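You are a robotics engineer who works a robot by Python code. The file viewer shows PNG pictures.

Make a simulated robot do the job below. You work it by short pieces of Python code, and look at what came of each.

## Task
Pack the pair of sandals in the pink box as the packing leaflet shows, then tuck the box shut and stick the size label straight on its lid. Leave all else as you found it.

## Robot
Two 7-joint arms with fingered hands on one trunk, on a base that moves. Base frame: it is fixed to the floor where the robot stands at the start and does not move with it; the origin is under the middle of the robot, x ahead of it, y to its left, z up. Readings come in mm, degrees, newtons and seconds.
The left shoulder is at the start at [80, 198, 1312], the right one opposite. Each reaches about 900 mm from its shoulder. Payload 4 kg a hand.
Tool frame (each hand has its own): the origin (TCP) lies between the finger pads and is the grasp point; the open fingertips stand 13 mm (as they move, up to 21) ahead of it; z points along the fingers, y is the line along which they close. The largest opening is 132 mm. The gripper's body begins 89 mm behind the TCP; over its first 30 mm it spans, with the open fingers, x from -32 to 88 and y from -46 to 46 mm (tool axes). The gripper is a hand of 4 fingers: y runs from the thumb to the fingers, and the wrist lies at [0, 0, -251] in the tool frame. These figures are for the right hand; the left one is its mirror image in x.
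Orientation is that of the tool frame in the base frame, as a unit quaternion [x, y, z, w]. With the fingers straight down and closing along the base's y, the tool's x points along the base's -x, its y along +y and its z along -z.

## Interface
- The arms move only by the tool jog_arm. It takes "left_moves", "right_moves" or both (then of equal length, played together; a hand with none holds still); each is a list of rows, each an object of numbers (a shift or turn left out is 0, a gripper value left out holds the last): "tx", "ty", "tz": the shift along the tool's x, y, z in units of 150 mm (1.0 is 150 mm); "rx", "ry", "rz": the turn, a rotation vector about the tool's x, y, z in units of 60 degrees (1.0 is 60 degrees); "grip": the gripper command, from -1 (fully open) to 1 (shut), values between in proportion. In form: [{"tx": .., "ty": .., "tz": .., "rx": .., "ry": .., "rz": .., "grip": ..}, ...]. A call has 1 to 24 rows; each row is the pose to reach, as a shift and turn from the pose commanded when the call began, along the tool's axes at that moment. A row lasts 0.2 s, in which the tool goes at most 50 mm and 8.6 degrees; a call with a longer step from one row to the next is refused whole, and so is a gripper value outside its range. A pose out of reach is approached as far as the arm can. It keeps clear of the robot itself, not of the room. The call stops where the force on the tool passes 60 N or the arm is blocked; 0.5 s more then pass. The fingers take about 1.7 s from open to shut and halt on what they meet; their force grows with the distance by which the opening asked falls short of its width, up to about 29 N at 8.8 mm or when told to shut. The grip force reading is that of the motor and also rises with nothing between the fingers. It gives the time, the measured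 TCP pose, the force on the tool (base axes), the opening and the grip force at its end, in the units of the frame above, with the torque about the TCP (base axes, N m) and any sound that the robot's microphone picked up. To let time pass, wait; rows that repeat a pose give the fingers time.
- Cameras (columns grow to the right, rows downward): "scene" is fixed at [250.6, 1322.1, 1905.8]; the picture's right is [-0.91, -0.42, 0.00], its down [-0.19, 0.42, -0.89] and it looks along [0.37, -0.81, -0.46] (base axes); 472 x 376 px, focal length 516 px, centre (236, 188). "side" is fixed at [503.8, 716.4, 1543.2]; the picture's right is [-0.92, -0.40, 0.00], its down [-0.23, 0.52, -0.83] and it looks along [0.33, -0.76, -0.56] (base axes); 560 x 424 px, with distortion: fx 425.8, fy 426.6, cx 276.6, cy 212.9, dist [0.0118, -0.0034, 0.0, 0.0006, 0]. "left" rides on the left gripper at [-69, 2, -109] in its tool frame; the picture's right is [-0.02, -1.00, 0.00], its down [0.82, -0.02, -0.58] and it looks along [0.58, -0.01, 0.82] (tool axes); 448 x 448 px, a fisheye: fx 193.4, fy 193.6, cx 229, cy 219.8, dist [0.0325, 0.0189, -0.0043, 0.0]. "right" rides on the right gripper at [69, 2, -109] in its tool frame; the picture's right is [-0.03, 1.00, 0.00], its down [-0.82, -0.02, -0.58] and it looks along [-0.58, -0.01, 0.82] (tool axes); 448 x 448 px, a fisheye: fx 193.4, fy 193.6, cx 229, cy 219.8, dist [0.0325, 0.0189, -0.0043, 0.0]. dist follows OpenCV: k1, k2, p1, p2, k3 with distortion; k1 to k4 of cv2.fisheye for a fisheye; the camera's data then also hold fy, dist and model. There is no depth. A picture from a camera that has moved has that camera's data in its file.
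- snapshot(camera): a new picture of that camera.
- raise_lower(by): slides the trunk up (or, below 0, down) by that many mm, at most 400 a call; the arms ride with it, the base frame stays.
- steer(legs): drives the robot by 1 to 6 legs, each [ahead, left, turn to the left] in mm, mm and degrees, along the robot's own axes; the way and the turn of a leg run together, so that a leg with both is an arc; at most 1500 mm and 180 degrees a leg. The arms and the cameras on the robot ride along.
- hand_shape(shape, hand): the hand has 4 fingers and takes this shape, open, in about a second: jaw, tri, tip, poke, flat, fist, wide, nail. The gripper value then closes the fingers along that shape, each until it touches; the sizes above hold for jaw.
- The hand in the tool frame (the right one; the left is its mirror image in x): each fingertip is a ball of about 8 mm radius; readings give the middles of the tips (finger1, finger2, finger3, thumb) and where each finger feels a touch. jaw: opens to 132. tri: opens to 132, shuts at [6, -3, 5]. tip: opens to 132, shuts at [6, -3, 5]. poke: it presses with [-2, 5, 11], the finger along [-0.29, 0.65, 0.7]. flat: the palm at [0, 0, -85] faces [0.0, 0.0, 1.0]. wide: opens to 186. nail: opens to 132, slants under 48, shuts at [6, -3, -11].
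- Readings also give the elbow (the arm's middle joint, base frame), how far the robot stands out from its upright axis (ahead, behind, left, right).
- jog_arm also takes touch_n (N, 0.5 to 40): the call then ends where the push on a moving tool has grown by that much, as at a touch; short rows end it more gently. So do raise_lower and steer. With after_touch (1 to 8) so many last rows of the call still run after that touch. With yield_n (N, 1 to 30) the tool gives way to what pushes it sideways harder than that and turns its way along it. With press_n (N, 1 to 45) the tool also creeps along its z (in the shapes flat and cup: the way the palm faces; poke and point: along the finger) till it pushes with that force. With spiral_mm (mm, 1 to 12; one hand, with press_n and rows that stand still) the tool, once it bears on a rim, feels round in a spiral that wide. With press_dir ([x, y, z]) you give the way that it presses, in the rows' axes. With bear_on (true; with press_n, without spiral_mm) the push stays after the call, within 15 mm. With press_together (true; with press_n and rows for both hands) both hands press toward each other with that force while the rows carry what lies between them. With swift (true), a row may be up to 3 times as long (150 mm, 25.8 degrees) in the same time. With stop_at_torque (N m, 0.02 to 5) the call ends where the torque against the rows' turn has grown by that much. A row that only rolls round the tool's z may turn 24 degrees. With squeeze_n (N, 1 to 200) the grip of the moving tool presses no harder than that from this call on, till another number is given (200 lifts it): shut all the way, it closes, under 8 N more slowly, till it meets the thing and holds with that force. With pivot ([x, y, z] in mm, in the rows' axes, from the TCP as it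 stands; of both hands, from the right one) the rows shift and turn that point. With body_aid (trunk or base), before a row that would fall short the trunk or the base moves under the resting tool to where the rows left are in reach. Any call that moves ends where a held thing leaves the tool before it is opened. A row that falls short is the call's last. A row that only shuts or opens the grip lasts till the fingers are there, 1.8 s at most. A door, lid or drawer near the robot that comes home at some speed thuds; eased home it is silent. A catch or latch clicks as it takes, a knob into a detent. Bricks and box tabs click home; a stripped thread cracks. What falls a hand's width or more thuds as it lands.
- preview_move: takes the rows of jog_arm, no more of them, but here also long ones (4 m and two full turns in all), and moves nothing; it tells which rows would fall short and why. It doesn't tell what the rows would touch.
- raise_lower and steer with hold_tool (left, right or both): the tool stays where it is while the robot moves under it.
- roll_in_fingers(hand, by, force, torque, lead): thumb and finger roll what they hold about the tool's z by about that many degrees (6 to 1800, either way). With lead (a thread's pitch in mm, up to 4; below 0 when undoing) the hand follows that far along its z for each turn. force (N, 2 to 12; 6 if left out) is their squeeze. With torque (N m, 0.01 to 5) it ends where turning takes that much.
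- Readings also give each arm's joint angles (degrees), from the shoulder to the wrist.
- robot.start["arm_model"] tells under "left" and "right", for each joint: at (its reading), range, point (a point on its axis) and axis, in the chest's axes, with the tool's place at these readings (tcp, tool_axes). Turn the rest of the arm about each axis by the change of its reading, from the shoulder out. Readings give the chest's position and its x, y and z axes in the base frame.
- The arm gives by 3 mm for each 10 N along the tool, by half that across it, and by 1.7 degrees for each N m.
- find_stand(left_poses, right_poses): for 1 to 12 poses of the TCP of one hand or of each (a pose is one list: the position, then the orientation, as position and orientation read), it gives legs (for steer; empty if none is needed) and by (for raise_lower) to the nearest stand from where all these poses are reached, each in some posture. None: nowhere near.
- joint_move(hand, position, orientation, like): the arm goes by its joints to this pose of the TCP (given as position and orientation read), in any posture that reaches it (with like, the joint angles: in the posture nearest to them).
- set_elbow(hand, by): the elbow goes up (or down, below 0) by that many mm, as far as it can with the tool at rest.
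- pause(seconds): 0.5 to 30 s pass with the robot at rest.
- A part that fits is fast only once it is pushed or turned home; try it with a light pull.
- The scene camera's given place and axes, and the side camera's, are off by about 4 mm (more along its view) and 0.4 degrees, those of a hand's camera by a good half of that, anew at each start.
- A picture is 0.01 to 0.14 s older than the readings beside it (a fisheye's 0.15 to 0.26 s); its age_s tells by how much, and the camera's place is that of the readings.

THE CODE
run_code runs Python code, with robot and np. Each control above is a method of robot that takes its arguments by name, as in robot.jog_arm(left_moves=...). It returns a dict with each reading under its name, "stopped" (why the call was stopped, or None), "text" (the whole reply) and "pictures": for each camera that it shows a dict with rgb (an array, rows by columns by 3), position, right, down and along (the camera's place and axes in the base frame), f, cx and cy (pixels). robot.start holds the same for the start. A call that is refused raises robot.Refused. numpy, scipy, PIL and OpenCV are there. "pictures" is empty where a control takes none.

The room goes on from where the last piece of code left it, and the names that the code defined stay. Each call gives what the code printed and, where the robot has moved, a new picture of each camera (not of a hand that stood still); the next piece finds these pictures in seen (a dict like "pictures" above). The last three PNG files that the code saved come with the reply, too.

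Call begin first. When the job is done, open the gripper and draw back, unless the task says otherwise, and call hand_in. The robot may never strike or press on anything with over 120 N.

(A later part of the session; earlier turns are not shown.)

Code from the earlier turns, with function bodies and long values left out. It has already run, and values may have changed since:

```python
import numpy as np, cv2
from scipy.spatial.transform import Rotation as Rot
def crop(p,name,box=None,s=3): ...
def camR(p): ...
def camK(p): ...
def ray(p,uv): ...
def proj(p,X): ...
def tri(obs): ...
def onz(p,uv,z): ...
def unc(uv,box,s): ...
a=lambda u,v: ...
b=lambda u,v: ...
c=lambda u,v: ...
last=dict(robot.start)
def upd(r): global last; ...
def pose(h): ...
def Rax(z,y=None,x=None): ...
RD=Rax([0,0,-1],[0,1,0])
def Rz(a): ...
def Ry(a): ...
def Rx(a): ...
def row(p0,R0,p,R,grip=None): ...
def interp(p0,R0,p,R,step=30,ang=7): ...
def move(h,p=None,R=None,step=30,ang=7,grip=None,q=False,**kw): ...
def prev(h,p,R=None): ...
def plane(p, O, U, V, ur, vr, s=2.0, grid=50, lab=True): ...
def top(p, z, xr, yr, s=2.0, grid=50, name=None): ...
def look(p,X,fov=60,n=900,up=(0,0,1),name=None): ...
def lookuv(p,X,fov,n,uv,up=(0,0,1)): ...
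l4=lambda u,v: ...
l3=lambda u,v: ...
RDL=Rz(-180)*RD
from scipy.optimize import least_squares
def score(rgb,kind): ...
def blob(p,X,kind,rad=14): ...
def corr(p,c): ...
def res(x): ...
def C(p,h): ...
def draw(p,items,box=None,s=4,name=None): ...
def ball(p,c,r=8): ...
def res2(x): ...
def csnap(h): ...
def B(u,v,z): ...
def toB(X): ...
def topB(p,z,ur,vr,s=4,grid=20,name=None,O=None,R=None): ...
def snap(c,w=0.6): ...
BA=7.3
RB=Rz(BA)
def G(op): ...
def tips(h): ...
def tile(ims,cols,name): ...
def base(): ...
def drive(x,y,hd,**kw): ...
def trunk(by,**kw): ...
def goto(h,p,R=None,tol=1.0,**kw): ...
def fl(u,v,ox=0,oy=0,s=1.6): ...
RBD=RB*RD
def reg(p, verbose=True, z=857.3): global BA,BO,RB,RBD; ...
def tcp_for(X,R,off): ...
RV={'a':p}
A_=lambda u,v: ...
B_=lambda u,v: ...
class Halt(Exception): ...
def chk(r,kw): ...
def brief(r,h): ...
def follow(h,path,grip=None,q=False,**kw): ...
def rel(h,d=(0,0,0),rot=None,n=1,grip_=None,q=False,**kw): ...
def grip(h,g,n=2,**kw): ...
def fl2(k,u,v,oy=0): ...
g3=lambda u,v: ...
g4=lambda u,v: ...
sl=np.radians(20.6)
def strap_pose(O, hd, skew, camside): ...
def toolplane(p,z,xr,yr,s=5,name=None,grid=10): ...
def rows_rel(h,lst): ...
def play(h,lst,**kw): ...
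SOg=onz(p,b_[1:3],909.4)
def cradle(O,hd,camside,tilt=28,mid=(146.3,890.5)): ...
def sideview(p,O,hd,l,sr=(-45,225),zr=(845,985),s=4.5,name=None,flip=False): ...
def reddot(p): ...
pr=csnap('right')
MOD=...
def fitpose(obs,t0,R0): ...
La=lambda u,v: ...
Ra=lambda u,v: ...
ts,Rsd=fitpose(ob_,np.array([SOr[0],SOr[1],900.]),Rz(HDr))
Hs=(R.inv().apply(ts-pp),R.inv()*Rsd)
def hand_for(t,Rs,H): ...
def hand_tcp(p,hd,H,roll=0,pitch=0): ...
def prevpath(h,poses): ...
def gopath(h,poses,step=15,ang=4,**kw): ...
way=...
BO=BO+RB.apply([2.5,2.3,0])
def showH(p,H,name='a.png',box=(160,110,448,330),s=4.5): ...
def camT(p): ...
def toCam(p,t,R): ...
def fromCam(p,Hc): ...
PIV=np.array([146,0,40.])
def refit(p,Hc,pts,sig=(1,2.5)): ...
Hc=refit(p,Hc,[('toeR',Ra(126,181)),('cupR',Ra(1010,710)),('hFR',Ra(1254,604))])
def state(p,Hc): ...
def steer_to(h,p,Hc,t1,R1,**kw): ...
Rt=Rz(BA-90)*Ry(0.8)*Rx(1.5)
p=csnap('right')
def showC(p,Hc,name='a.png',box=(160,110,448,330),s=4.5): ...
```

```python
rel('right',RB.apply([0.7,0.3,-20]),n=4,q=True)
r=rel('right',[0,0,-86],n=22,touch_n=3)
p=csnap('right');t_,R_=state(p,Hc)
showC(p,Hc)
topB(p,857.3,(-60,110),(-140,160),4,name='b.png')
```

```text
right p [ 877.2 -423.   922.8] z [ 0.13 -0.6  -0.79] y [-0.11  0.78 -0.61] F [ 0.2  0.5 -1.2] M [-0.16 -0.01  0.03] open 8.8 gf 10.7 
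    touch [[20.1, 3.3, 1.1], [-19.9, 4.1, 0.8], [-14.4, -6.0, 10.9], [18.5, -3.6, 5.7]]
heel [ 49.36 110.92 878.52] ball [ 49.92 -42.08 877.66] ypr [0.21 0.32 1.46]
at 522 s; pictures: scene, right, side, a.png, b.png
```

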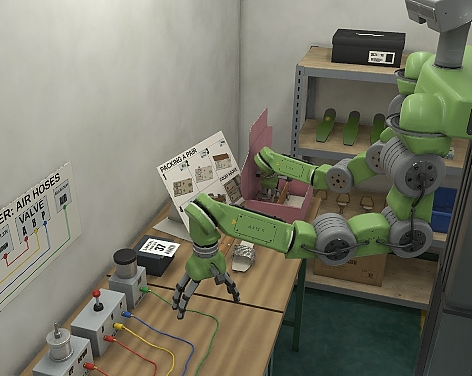

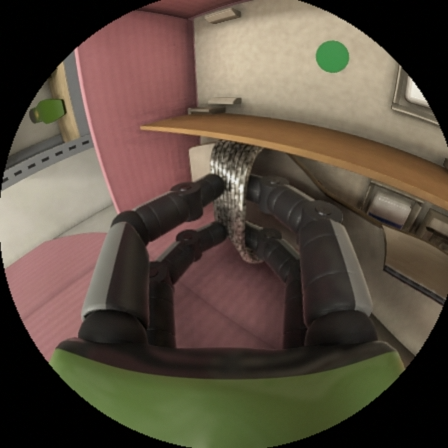

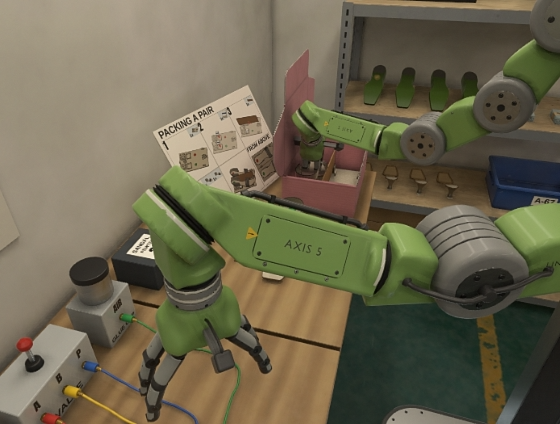

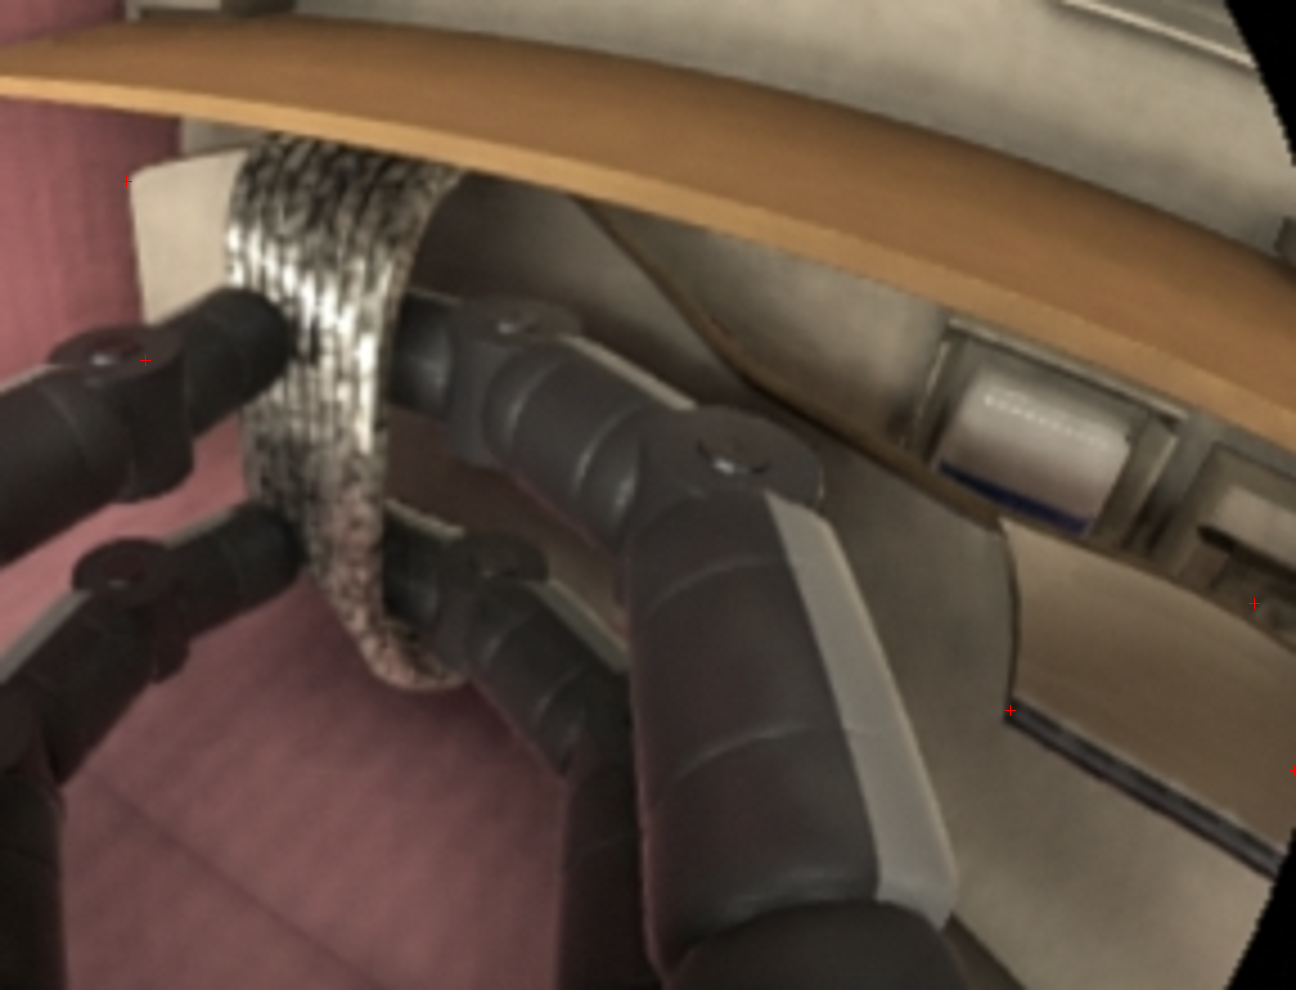

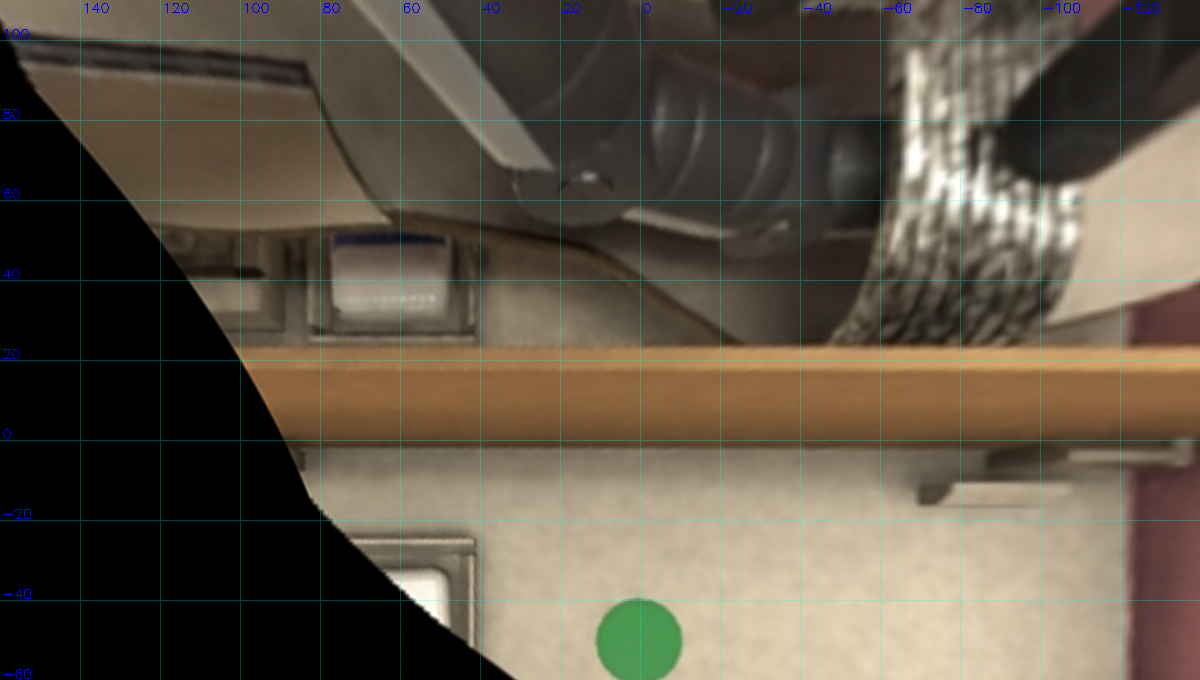

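```python
rel('right',RB.apply([0.2,0.6,0]),q=True)
r=rel('right',[0,0,-26],n=22,touch_n=3.5)
p=csnap('right');t_,R_=state(p,Hc)
showC(p,Hc)
```

```text
right p [ 876.4 -422.6  901. ] z [ 0.12 -0.6  -0.79] y [-0.11  0.78 -0.61] F [ 0.6 -0.3  0.5] M [-0.15  0.04  0.  ] open 8.9 gf 10.2 STOP: stopped in row 22 (right hand): the force on the tool changed by as much as was asked; the commanded pose now 
    touch [[20.6, 3.4, 1.0], [-20.0, 4.0, 1.2], [-14.8, -5.8, 11.1], [17.8, -4.0, 5.7]]
heel [ 50.25 110.53 858.54] ball [ 50.57 -42.46 857.84] ypr [0.12 0.26 1.31]
at 528 s; pictures: scene, right, side, a.png
```

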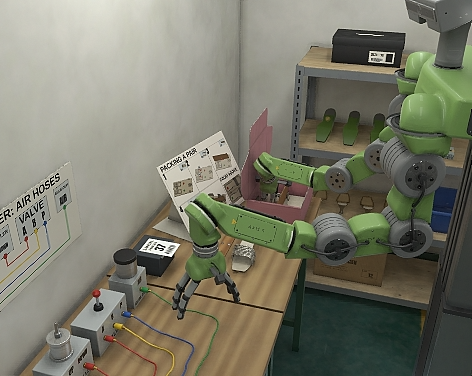

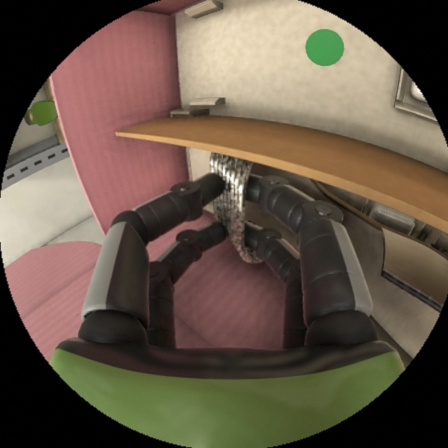

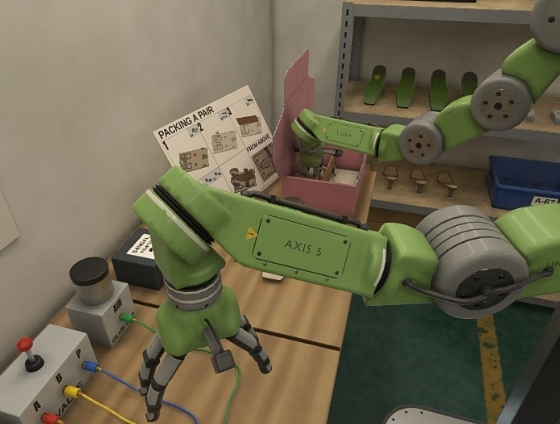

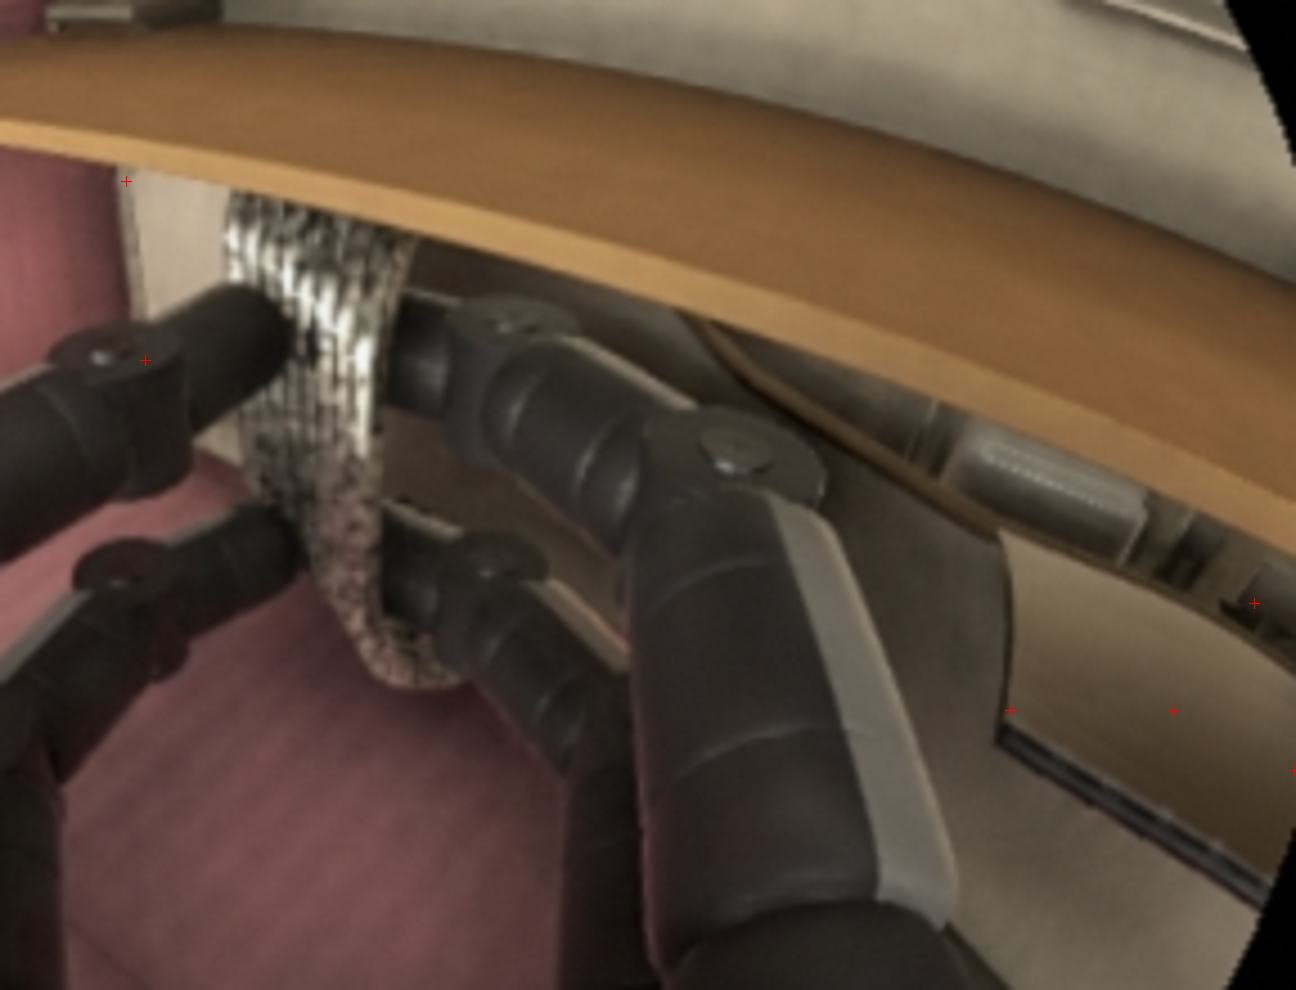

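```python
grip('right',G(9),2);grip('right',G(13),2);grip('right',G(20),2)
p=csnap('right');showC(p,Hc)
```

```text
right p [ 876.6 -422.6  902.6] z [ 0.13 -0.6  -0.79] y [-0.11  0.78 -0.62] F [0.1 0.3 1.8] M [-0.08  0.02  0.01] open 8.6 gf 0.0 
    touch [[20.6, 3.7, 0.9], [-20.3, 4.9, 1.7], [-17.0, -3.1, 6.9], [18.0, -3.6, 6.7]]
right p [ 875.5 -423.9  900.9] z [ 0.12 -0.6  -0.79] y [-0.11  0.78 -0.61] F [0.6 0.3 1.2] M [0.   0.03 0.01] open 12.4 gf 5.0 
    touch [[20.2, 4.4, 0.4], [-20.3, 3.1, -0.1], None, [18.2, -6.1, 8.4]]
right p [ 875.9 -424.   901.1] z [ 0.13 -0.6  -0.79] y [-0.11  0.78 -0.61] F [ 0.6 -0.4 -0.2] M [ 0.02 -0.04  0.02] open 19.6 gf 0.0
at 531 s; pictures: scene, right, side, a.png
```

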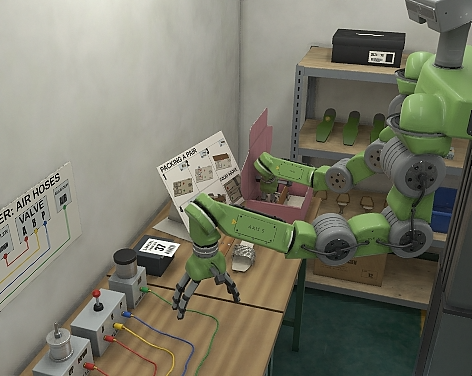

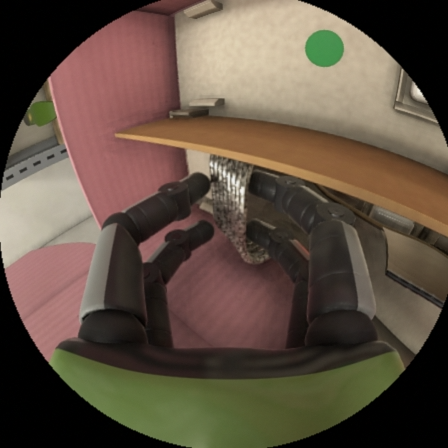

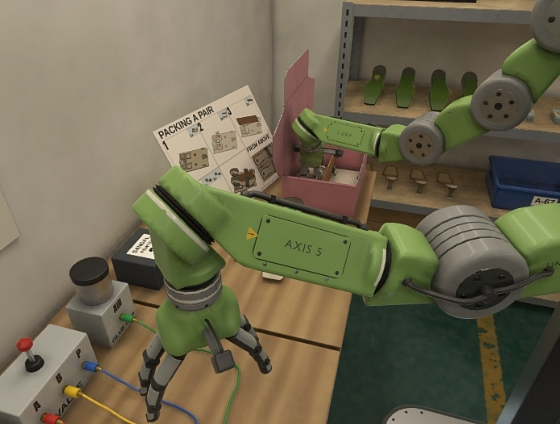

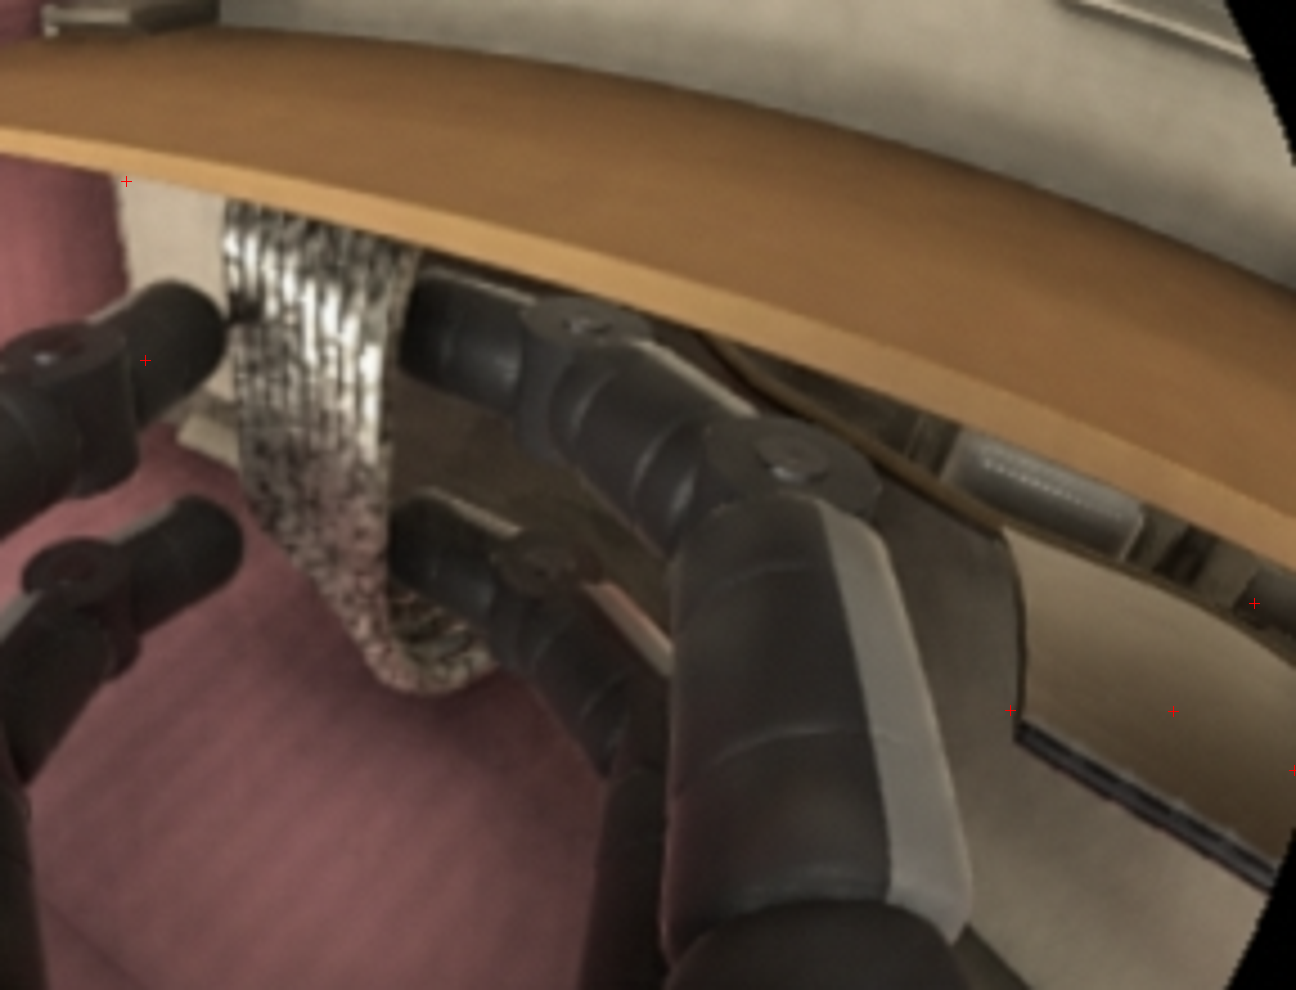

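```python
def exit_cradle(h,hd,back=10):
    pp,R=pose(h);piv=pp+R.apply([0,0,5]);l=Rz(hd).apply([0,1,0]);a_=Rz(hd).apply([np.cos(sl),0,-np.sin(sl)])
    D=Rot.from_rotvec(np.radians(back)*l)
    r=move(h,piv+D.apply(pp-piv),D*R,step=3,ang=2,touch_n=3)
    if r['stopped']:raise Halt('touch')
    r=rel(h,-21*a_,n=10,touch_n=3)
    if r['stopped']:raise Halt('touch')
    r=rel(h,[0,0,35],n=12,touch_n=3)
    if r['stopped']:raise Halt('touch')
exit_cradle('right',BA-90)
rel('right',RB.apply([-15,0,80]),n=5,q=True)
move('right',B(10,10,1020),RBD,q=True)
grip('right',-1)
goto('right',B(30,45,1010),RBD)
p=csnap('right');RV['red']=p
ims=[topB(p,z,(-20,110),(-140,160),4) for z in(857.3,916.2)]
tile(ims,1,'a.png');print(toB(p['position']))
```

```text
right p [ 875.9 -424.4  901.7] z [ 0.11 -0.45 -0.88] y [-0.12  0.88 -0.46] F [-0.2 -0.2  0.2] M [-0.02 -0.01 -0.01] open 19.7 gf 0.1 
right p [ 874.1 -405.3  908.6] z [ 0.11 -0.45 -0.88] y [-0.12  0.88 -0.46] F [-0.3 -1.5  0.6] M [0.02 0.03 0.  ] open 19.7 gf 0.0 
    touch [[26.0, 51.4, -43.7], None, None, None]
right p [ 873.1 -404.9  943.9] z [ 0.11 -0.45 -0.88] y [-0.12  0.88 -0.47] F [ 0.4 -0.2  0.3] M [-0.01  0.01 -0.01] open 19.7 gf 0.1 
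right p [ 830.1 -383.1 1019.4] z [-0. -0. -1.] y [-0.13  0.99 -0.  ] F [-0.3 -0.3 -0.2] M [ 0.03 -0.02 -0.03] open 130.2 gf 0.0 
right p [ 847.5 -347.  1011.8] z [ 0. -0. -1.] y [-0.13  0.99 -0.  ] F [-0.4  0.5 -0.7] M [-0.01  0.01  0.01] open 130.2 gf 0.1 
[ -34.86   47.57 1113.04]
at 545 s; pictures: scene, right, side, a.png
```

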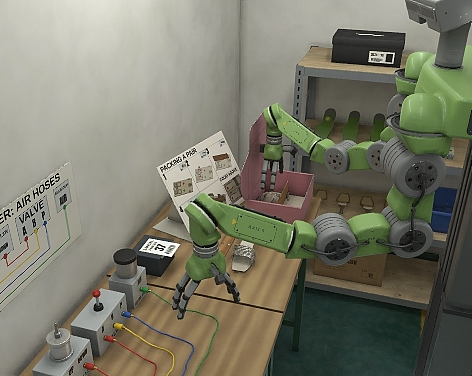

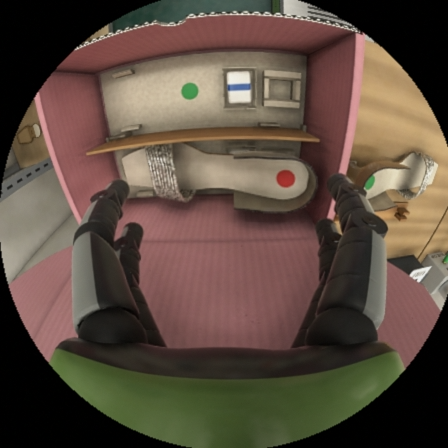

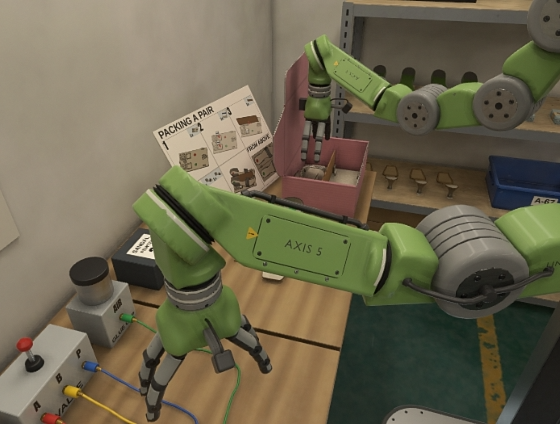

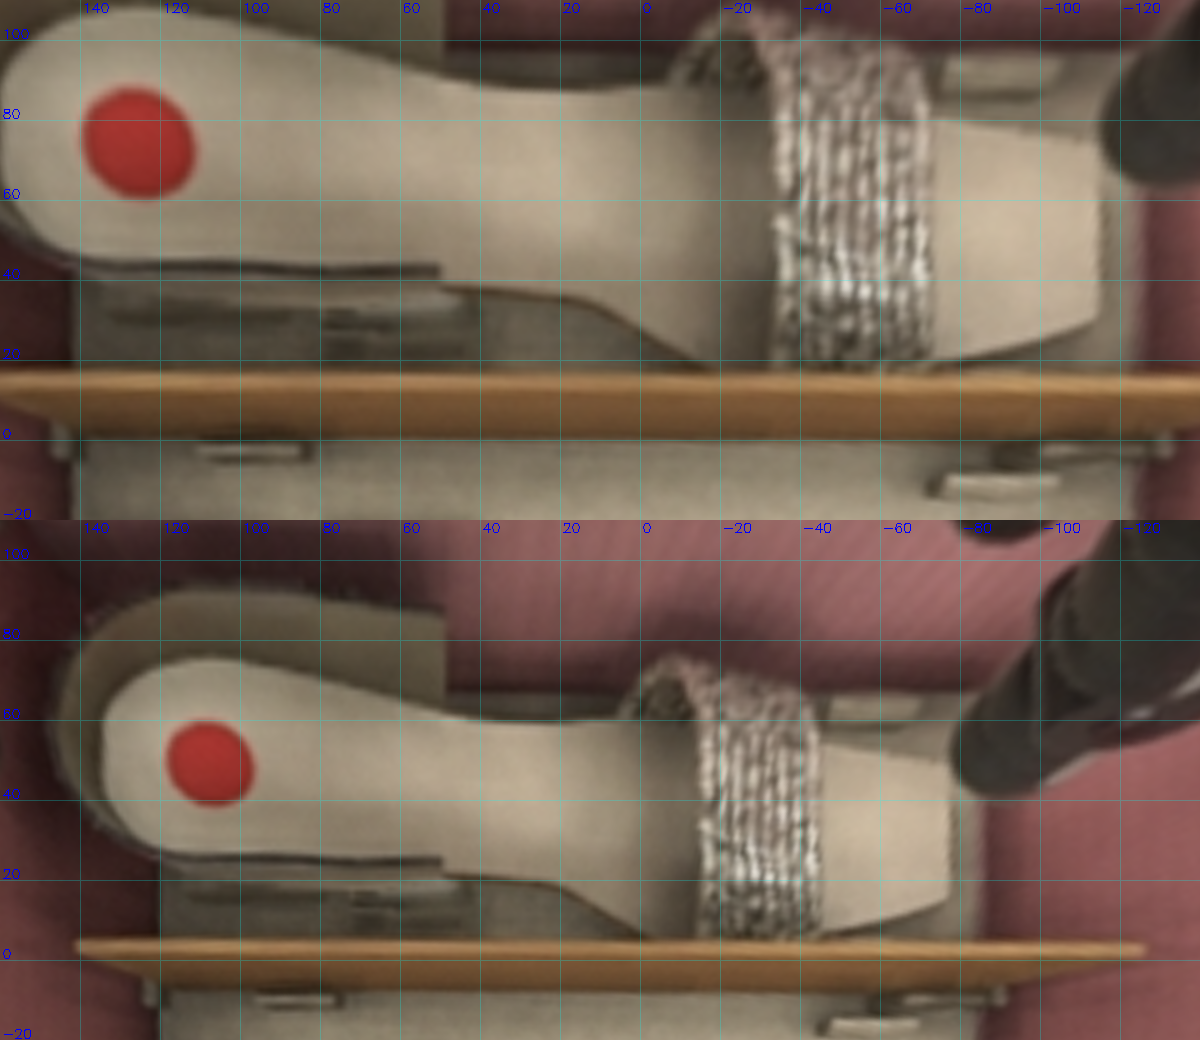

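```python
goto('right',B(-30,150,1020),RBD)
p2=csnap('right')
def dot3(ps,X,kind):
    o=[(q,blob(q,X,kind,15)[1:3]) for q in ps if blob(q,X,kind,15)];return tri(o)
X,e=dot3([p,p2],B(50,108,916),'r');print('red',toB(X),e)
X,e=dot3([p,p2],B(-50,0,857),'g');print('floor dot',toB(X),e)
move('right',[780,-100,1020],Rz(9)*RD,q=True)
goto('right',[850,-10,985],Rz(9)*RD);p=csnap('right')
b_=blob(p,SOg,'g',25);SOg=onz(p,b_[1:3],909.4);print(SOg)
topB(p,860.7,(150,230),(-45,45),6,10,O=SOg,R=Rz(99.55),name='a.png')
```

```text
right p [ 774.8 -250.  1020.6] z [-0.  0. -1.] y [-0.13  0.99  0.  ] F [ 0.1 -0.2 -0.1] M [-0.01 -0.02 -0.04] open 130.2 gf 0.1 
red [ 50.92 108.68 911.99] [0.41 0.41]
floor dot [-49.11  -2.45 853.32] [0.27 0.27]
right p [852.1 -10.5 984.8] z [ 0.  0. -1.] y [-0.16  0.99  0.  ] F [-0.3 -0.7  0. ] M [ 0.04 -0.03  0.  ] open 130.2 gf 0.1 
[ 842.4  -154.36  909.4 ]
at 555 s; pictures: scene, right, side, a.png
```

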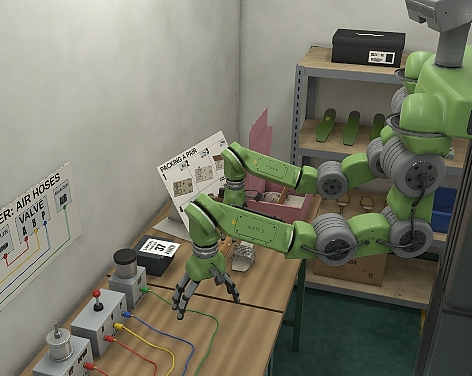

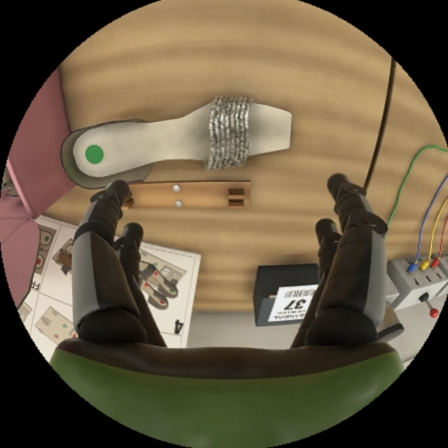

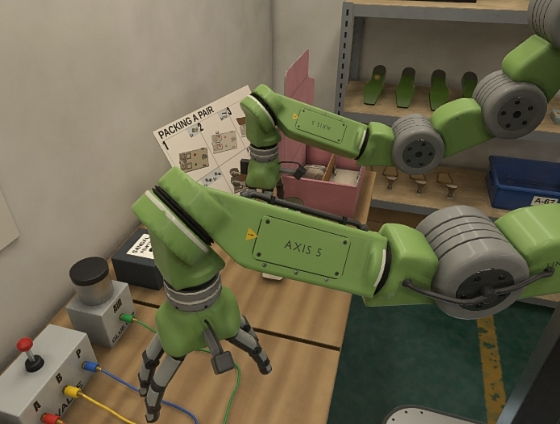

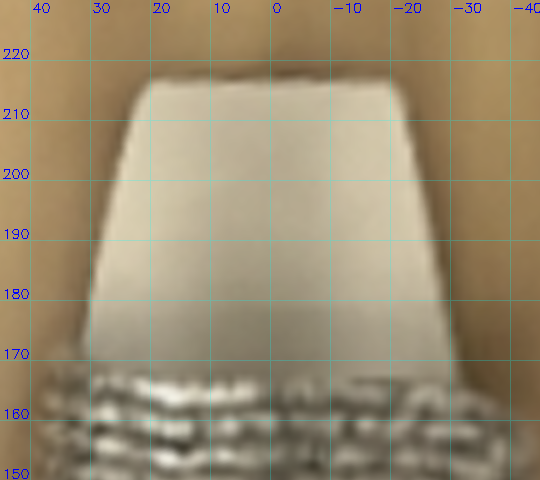

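```python
SOg=np.array([843.2,-155,909.4]);HDg=99.5
Pg,Rg,ag=cradle(SOg,HDg,1)
Rg2=Rot.from_rotvec(np.radians(-2)*Rz(HDg).apply([1,0,0]))*Rg
print('wrist',toB(Pg-20*ag+Rg.apply([0,0,-251])),toB(Pg-20*ag+Rg2.apply([0,0,-251])))
def Rhand(hd,tilt,camside): return cradle([0,0],hd,camside,tilt)[1]
move('right',[810,0,990],Rz(9)*RD,q=True)
grip('right',G(21),2,squeeze_n=25)
wayg=[([790,40,1000],Rhand(HDg,28,1)),([790,30,1045],Rhand(HDg,35,1)),([810,10,1045],Rhand(50,35,1)),([830,-20,1045],Rhand(0,35,1)),([800,-60,1045],Rhand(-45,35,1)),([770,-120,1045],Rhand(BA-90,35,1)),(B(-50,-34,1045),Rhand(BA-90,36,1)),(B(-50,-34,901),Rhand(BA-90,38,1))]
prevpath('right',[(Pg-20*ag+[0,0,30],Rg2),(Pg,Rg2)]+wayg)
```

```text
wrist [  51.18  242.66 1123.57] [  43.46  242.37 1123.44]
right p [810.1   0.3 990.8] z [ 0.01 -0.   -1.  ] y [-0.15  0.99 -0.  ] F [ 0.1 -0.2  0.2] M [ 0.01 -0.01  0.01] open 21.0 gf 0.1 
18 right hand would fall short: row 2, 3, 11, 12, 13 (row 2: joint 5 at its end (1 is at the shoulder); short by 32.0 mm and 0.0 degrees; another posture of the arm reaches the last pose; with body_aid the robot looks for a place from which the rows are in reach)
at 558 s; pictures: scene, right, side
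```

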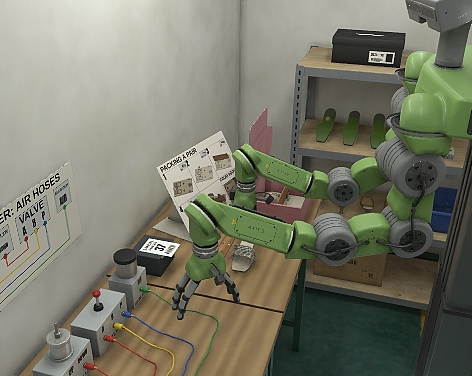

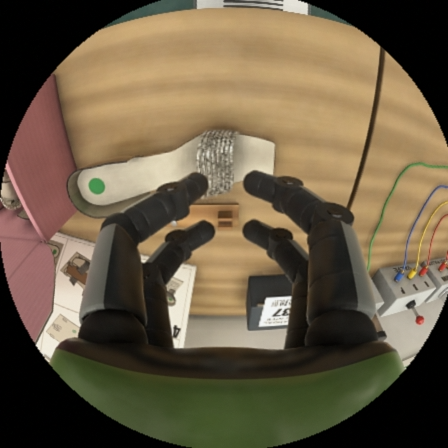

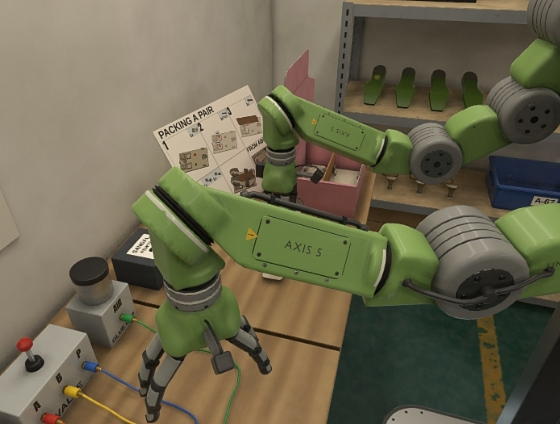

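```python
move('right',[790,-60,1070],RBD,q=True)
move('right',[790,-260,1080],RBD,q=True)
move('left',[720,300,1060],Rz(7)*RDL,q=True)
drive(285,-225,7)
brief(last,'left');brief(last,'right')
for cs in(1,-1):
    # left camera sits at tool -x
    Rh=lambda hd,t:Rhand(hd,t,-cs)
    wg=[([790,40,1000],Rh(HDg,28)),([790,30,1045],Rh(HDg,35)),([810,10,1045],Rh(50,35)),([830,-20,1045],Rh(0,35)),([800,-60,1045],Rh(-45,35)),([770,-120,1045],Rh(BA-90,35)),(B(-50,-34,1045),Rh(BA-90,36)),(B(-50,-34,901),Rh(BA-90,38))]
    pre=[] if cs==1 else [([760,40,1040],Rz(-83)*RDL),([760,40,1040],Rz(-160)*RDL)]
    prevpath('left',pre+[(Pg-20*ag+[0,0,30],Rh(HDg,28)),(Pg,Rh(HDg,28))]+wg)
```

```text
base [ 282.1 -227.2    6.5] None chest [287.4, -228.6, 1414.1]
left p [ 745.7   48.1 1061.2] z [ 0.  0. -1.] y [ 0.12 -0.99 -0.  ] F [-0.5 -0.4 -0.2] M [0.02 0.01 0.  ] open 131.5 gf 0.1 
    touch [[-18.3, 0.2, 4.9], [18.8, 1.1, 4.0], [18.8, -1.9, 4.9], [-18.1, -2.0, 4.7]]
right p [ 815.2 -511.3 1080.3] z [-0.  0. -1.] y [-0.12  0.99  0.  ] F [-0.8  0.1 -0.2] M [0.01 0.05 0.02] open 20.5 gf 0.1 
    touch [[26.0, 51.4, -43.7], None, None, None]
19 left hand would fall short: row 13, 14, 15, 16, 17, 18, 19 (row 13: joint 7 at its end (1 is at the shoulder); short by 34.0 mm and 20.0 degrees; another posture of the arm reaches the last pose; with body_aid the robot looks for a place from which the rows are in reach)
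Traceback (most recent call last):
  File "code86", line 12, in <module>
    prevpath('left',pre+[(Pg-20*ag+[0,0,30],Rh(HDg,28)),(Pg,Rh(HDg,28))]+wg)
    ~~~~~~~~^^^^^^^^^^^^^^^^^^^^^^^^^^^^^^^^^^^^^^^^^^^^^^^^^^^^^^^^^^^^^^^^
  File "code76", line 13, in prevpath
    print(len(rows),robot.preview_move(**{h+'_moves':rows})['text'].split('\n')[0])
                    ~~~~~~~~~~~~~~~~~~^^^^^^^^^^^^^^^^^^^^^
Refused: the rows must be a list of 1 to 24 entries
at 567 s; pictures: scene, right, left, side
```

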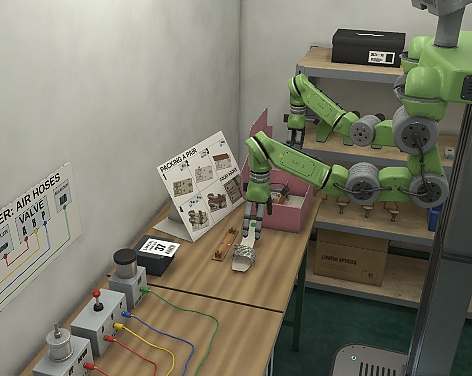

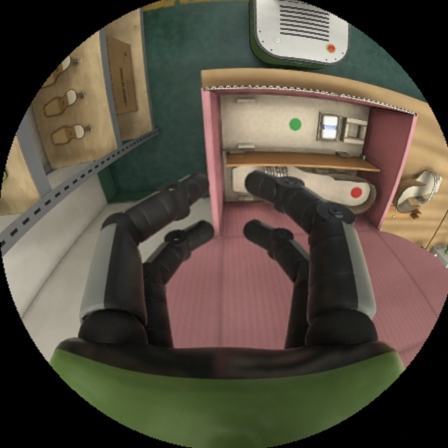

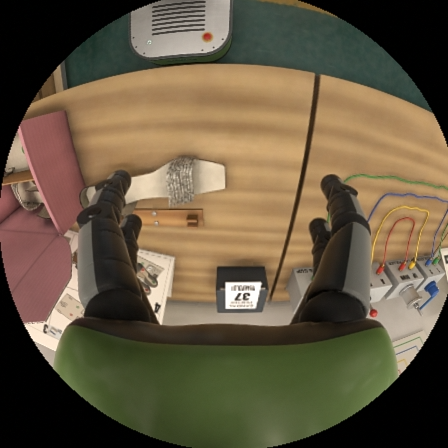

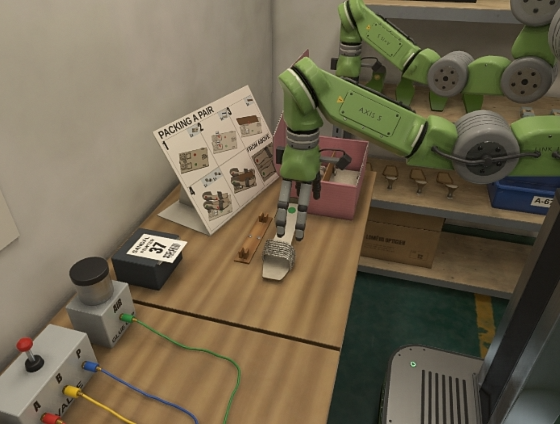

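```python
def prevpath(h,poses,st=200,an=45):
    p0,R0=pose(h);rows=[];a,b=p0,R0;idx=[]
    for p,R in poses:
        for q_,Q in interp(a,b,p,R,st,an): rows.append(row(p0,R0,q_,Q))
        a,b=np.array(p,float),R;idx.append(len(rows))
    print(idx,robot.preview_move(**{h+'_moves':rows})['text'].split('\n')[0])
Rh=lambda hd,t:Rhand(hd,t,-1)
wg=[([760,60,1000],Rh(HDg,28)),([720,80,1030],Rh(HDg,35)),([700,80,1030],Rh(140,35)),([690,60,1030],Rh(185,35)),([720,0,1030],Rh(230,35)),([750,-100,1040],Rh(BA-90,35)),(B(-50,-34,1040),Rh(BA-90,36)),(B(-50,-34,901),Rh(BA-90,38))]
prevpath('left',[(Pg-20*ag+[0,0,30],Rh(HDg,28)),(Pg,Rh(HDg,28))]+wg)
Rh=lambda hd,t:Rhand(hd,t,1)
pre=[([760,60,1030],Rz(97)*RDL),([770,60,1030],Rz(187)*RDL)]
wg=[([790,40,1000],Rh(HDg,28)),([790,30,1045],Rh(HDg,35)),([810,10,1045],Rh(50,35)),([850,-20,1045],Rh(0,35)),([810,-60,1045],Rh(-45,35)),([770,-120,1045],Rh(BA-90,35)),(B(-50,-34,1045),Rh(BA-90,36)),(B(-50,-34,901),Rh(BA-90,38))]
prevpath('left',pre+[(Pg-20*ag+[0,0,30],Rh(HDg,28)),(Pg,Rh(HDg,28))]+wg)
```

```text
[1, 2, 3, 4, 5, 7, 8, 10, 12, 13] left hand would fall short: row 6, 7, 8, 9, 10, 11, 12, 13 (row 6: joint 4, 6 at its end (1 is at the shoulder); short by 6.0 mm and 12.0 degrees; another posture of the arm reaches the last pose; with body_aid the robot looks for a place from which the rows are in reach)
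[3, 6, 7, 8, 9, 10, 12, 14, 15, 16, 18, 19] left hand would fall short: row 6, 7, 8, 9, 10, 11 (row 6: joint 6, 7 at its end (1 is at the shoulder); short by 2.0 mm and 27.0 degrees; another posture of the arm reaches the last pose; with body_aid the robot looks for a place from which the rows are in reach)
at 567 s; pictures: scene, side
```

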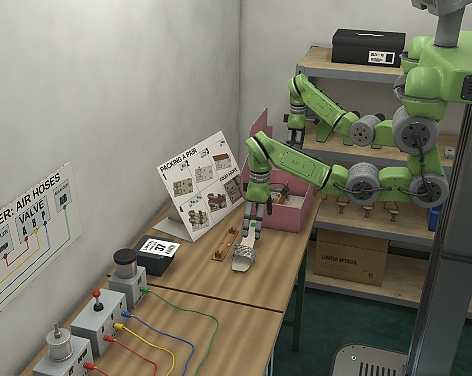

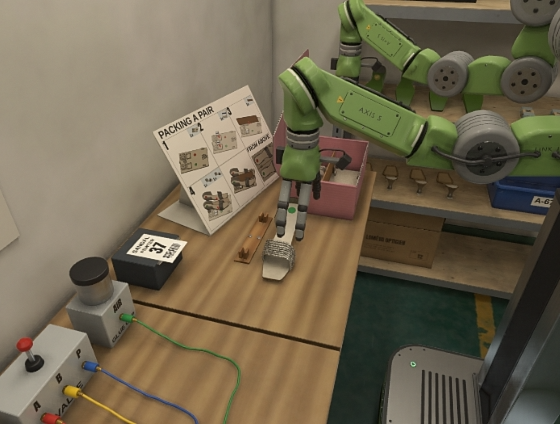

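```python
AM=robot.start['arm_model']
def chest(): return np.array(last['chest position'],float),np.array(last['chest axes'],float).T
def fk(h,q,ch=None,pts=False):
    m=AM[h];o,Cm=ch if ch is not None else chest()
    R=np.eye(3);t=np.zeros(3);P=[];A=[]
    for i in range(7):
        a=np.array(m['axis'][i]);a/=np.linalg.norm(a);p=np.array(m['point'][i])
        P.append(o+Cm@(R@p+t));A.append(Cm@R@a)
        Ri=Rot.from_rotvec(a*np.radians(q[i]-m['at'][i])).as_matrix()
        t=R@(p-Ri@p)+t;R=R@Ri
    X=o+Cm@(R@np.array(m['tcp'])+t);Q=Cm@R@np.array(m['tool_axes']).T
    return (X,Q,np.array(P),np.array(A))
for h in('left','right'):
    X,Q,P,A=fk(h,last[h+'_joint angles']);print(X-pose(h)[0],np.degrees((Rot.from_matrix(Q).inv()*pose(h)[1]).magnitude()),last[h+'_joint angles'],P[3]-last[h+'_elbow'])
def ik(h,p,R,q0,ch=None,w=0.02):
    lim=np.array(AM[h]['range']);q0=np.clip(q0,lim[:,0]+.01,lim[:,1]-.01)
    def f(q):
        X,Q,_,_=fk(h,q,ch);return np.concatenate([X-p,np.degrees((Rot.from_matrix(Q)*R.inv()).as_rotvec())*3,w*(q-q0)])
    s=least_squares(f,q0,bounds=(lim[:,0],lim[:,1]),max_nfev=40);e=f(s.x)
    return s.x,np.linalg.norm(e[:3]),np.linalg.norm(e[3:6])/3
def simpath(h,poses,q=None,ch=None,start=None):
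    q=np.array(last[h+'_joint angles'] if q is None else q,float);a,b=pose(h) if start is None else start
    for p,R in poses:
        worst=0
        for p_,R_ in interp(a,b,p,R,60,15):
            q,ep,er=ik(h,p_,R_,q,ch);worst=max(worst,ep+3*er)
        a,b=np.array(p,float),R;print(np.round(p),q.round(0),'worst %.1f'%worst)
    return q
simpath('left',pre+[(Pg-20*ag+[0,0,30],Rh(HDg,28)),(Pg,Rh(HDg,28))]+wg)
Rh=lambda hd,t:Rhand(hd,t,-1)
wg=[([790,40,1000],Rh(HDg,28)),([790,30,1045],Rh(HDg,35)),([810,10,1045],Rh(50,35)),([850,-20,1045],Rh(0,35)),([810,-60,1045],Rh(-45,35)),([770,-120,1045],Rh(BA-90,35)),(B(-50,-34,1045),Rh(BA-90,36)),(B(-50,-34,901),Rh(BA-90,38))]
print()
simpath('left',[(Pg-20*ag+[0,0,30],Rh(HDg,28)),(Pg,Rh(HDg,28))]+wg)
```

```text
[-2.07 -0.04  0.95] 0.216778529278816 [3.2, -20.8, 91.6, 40.4, 57.1, -144.1, -36.1] [ 0.66 -3.64 -1.03]
[-2.41 -1.52  0.13] 0.0964320016079529 [19.8, -7.2, 77.0, 47.7, 108.1, 161.6, -1.8] [-0.39 -1.06 -3.92]
[ 760   60 1030] [   4.  -17.   95.   24.   45. -127.   41.] worst 0.0
[ 770   60 1030] [   4.  -14.   95.   19.   44. -125.  130.] worst 0.0
[823. -31. 932.] [ -21.   17.   54.   10.   12. -114.  152.] worst 0.0
[819. -13. 895.] [ -19.   18.   48.   11.    8. -107.  149.] worst 0.0
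[ 790   40 1000] [ -13.   -2.   78.   17.   17. -125.  146.] worst 0.0
[ 790   30 1045] [ -17.    1.   81.   14.   16. -134.  153.] worst 0.0
[ 810   10 1045] [ -18.  -29.   88.   45.    2. -104.   91.] worst 0.0
[ 850  -20 1045] [ -6. -33.  85.  55.  25. -85.  24.] worst 0.0
[ 810  -60 1045] [   3.  -31.   84.   53.   60. -103.  -20.] worst 0.0
[ 770 -120 1045] [  -0.  -20.   83.   41.   80. -126.  -37.] worst 0.0
[ 777. -435. 1045.] [-39.   6.  63.  32.  56. -93. -22.] worst 0.0
[ 777. -435.  901.] [-39.  13.  41.  28.  53. -71. -43.] worst 0.0

[823. -31. 932.] [ -21.   17.   45.   24.   16. -121.  -26.] worst 0.0
[819. -13. 895.] [ -19.   18.   39.   25.   12. -113.  -30.] worst 0.0
[ 790   40 1000] [ -13.   -1.   65.   35.   22. -134.  -30.] worst 0.0
[ 790   30 1045] [ -17.    2.   69.   30.   22. -144.  -23.] worst 0.0
[ 810   10 1045] [ -18.  -21.   69.   64.    7. -114.  -88.] worst 0.0
[ 850  -20 1045] [  -6.  -23.   64.   73.   29.  -95. -152.] worst 0.0
[ 810  -60 1045] [   3.   19.  -12.  120.   78. -133. -172.] worst 5.1
[ 770 -120 1045] [  -1.   25.  -12.  112.  114. -164. -172.] worst 11.1
[ 777. -435. 1045.] [ -41.   39.  -12.   93.   64. -121. -172.] worst 42.4
[ 777. -435.  901.] [ -48.   32.  -12.   81.   36.  -92. -172.] worst 105.6
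at 567 s; pictures: none, as the robot has not moved
```

```python
Rh=lambda hd,t:Rhand(hd,t,1)
wg=[([790,40,1000],Rh(HDg,28)),([790,30,1030],Rh(HDg,35)),([810,10,1035],Rh(50,35)),([850,-20,1035],Rh(0,35)),([810,-60,1035],Rh(-45,35)),([770,-120,1040],Rh(BA-90,35)),(B(-50,-34,1040),Rh(BA-90,36)),(B(-50,-34,901),Rh(BA-90,38))]
pre=[([770,40,1000],Rz(97)*RDL),([790,20,980],Rh(HDg-30,22)),([800,0,970],Rh(HDg,28))]
prevpath('left',pre+[(Pg-20*ag+[0,0,30],Rh(HDg,28)),(Pg,Rh(HDg,28))]+wg)
```

```text
[3, 5, 6, 7, 8, 9, 10, 12, 14, 15, 16, 18, 19] left hand would fall short: row 6, 7, 8, 9, 10, 11 (row 6: joint 6, 7 at its end (1 is at the shoulder); short by 3.0 mm and 14.0 degrees; another posture of the arm reaches the last pose; with body_aid the robot looks for a place from which the rows are in reach)
at 567 s; pictures: scene, side
```

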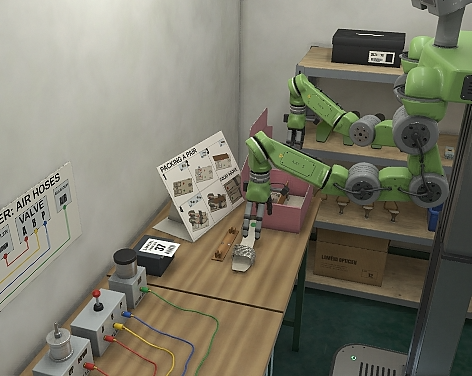

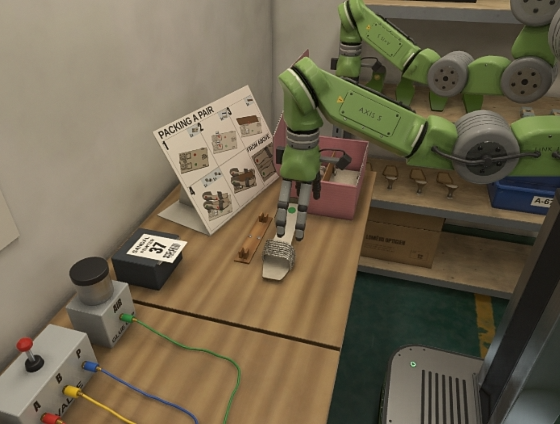

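```python
drive(290,-420,6.5)
r=upd(robot.set_elbow(hand='left',by=40));print(last['left_joint angles'],last['left_elbow'])
prevpath('left',pre+[(Pg-20*ag+[0,0,30],Rh(HDg,28)),(Pg,Rh(HDg,28))]+wg)
```

```text
base [ 294.  -422.8    7. ] None chest [297.4, -423.9, 1414.2]
[3.3, -21.3, 92.3, 39.1, 55.5, -142.1, -37.7] [457.0, -196.9, 1241.6]
[3, 5, 6, 7, 8, 9, 10, 12, 14, 15, 16, 18, 19] left hand would fall short: row 6, 7, 8, 9, 10, 11 (row 6: joint 7 at its end (1 is at the shoulder); short by 4.0 mm and 49.0 degrees; another posture of the arm reaches the last pose; with body_aid the robot looks for a place from which the rows are in reach)
at 570 s; pictures: scene, right, left, side
```

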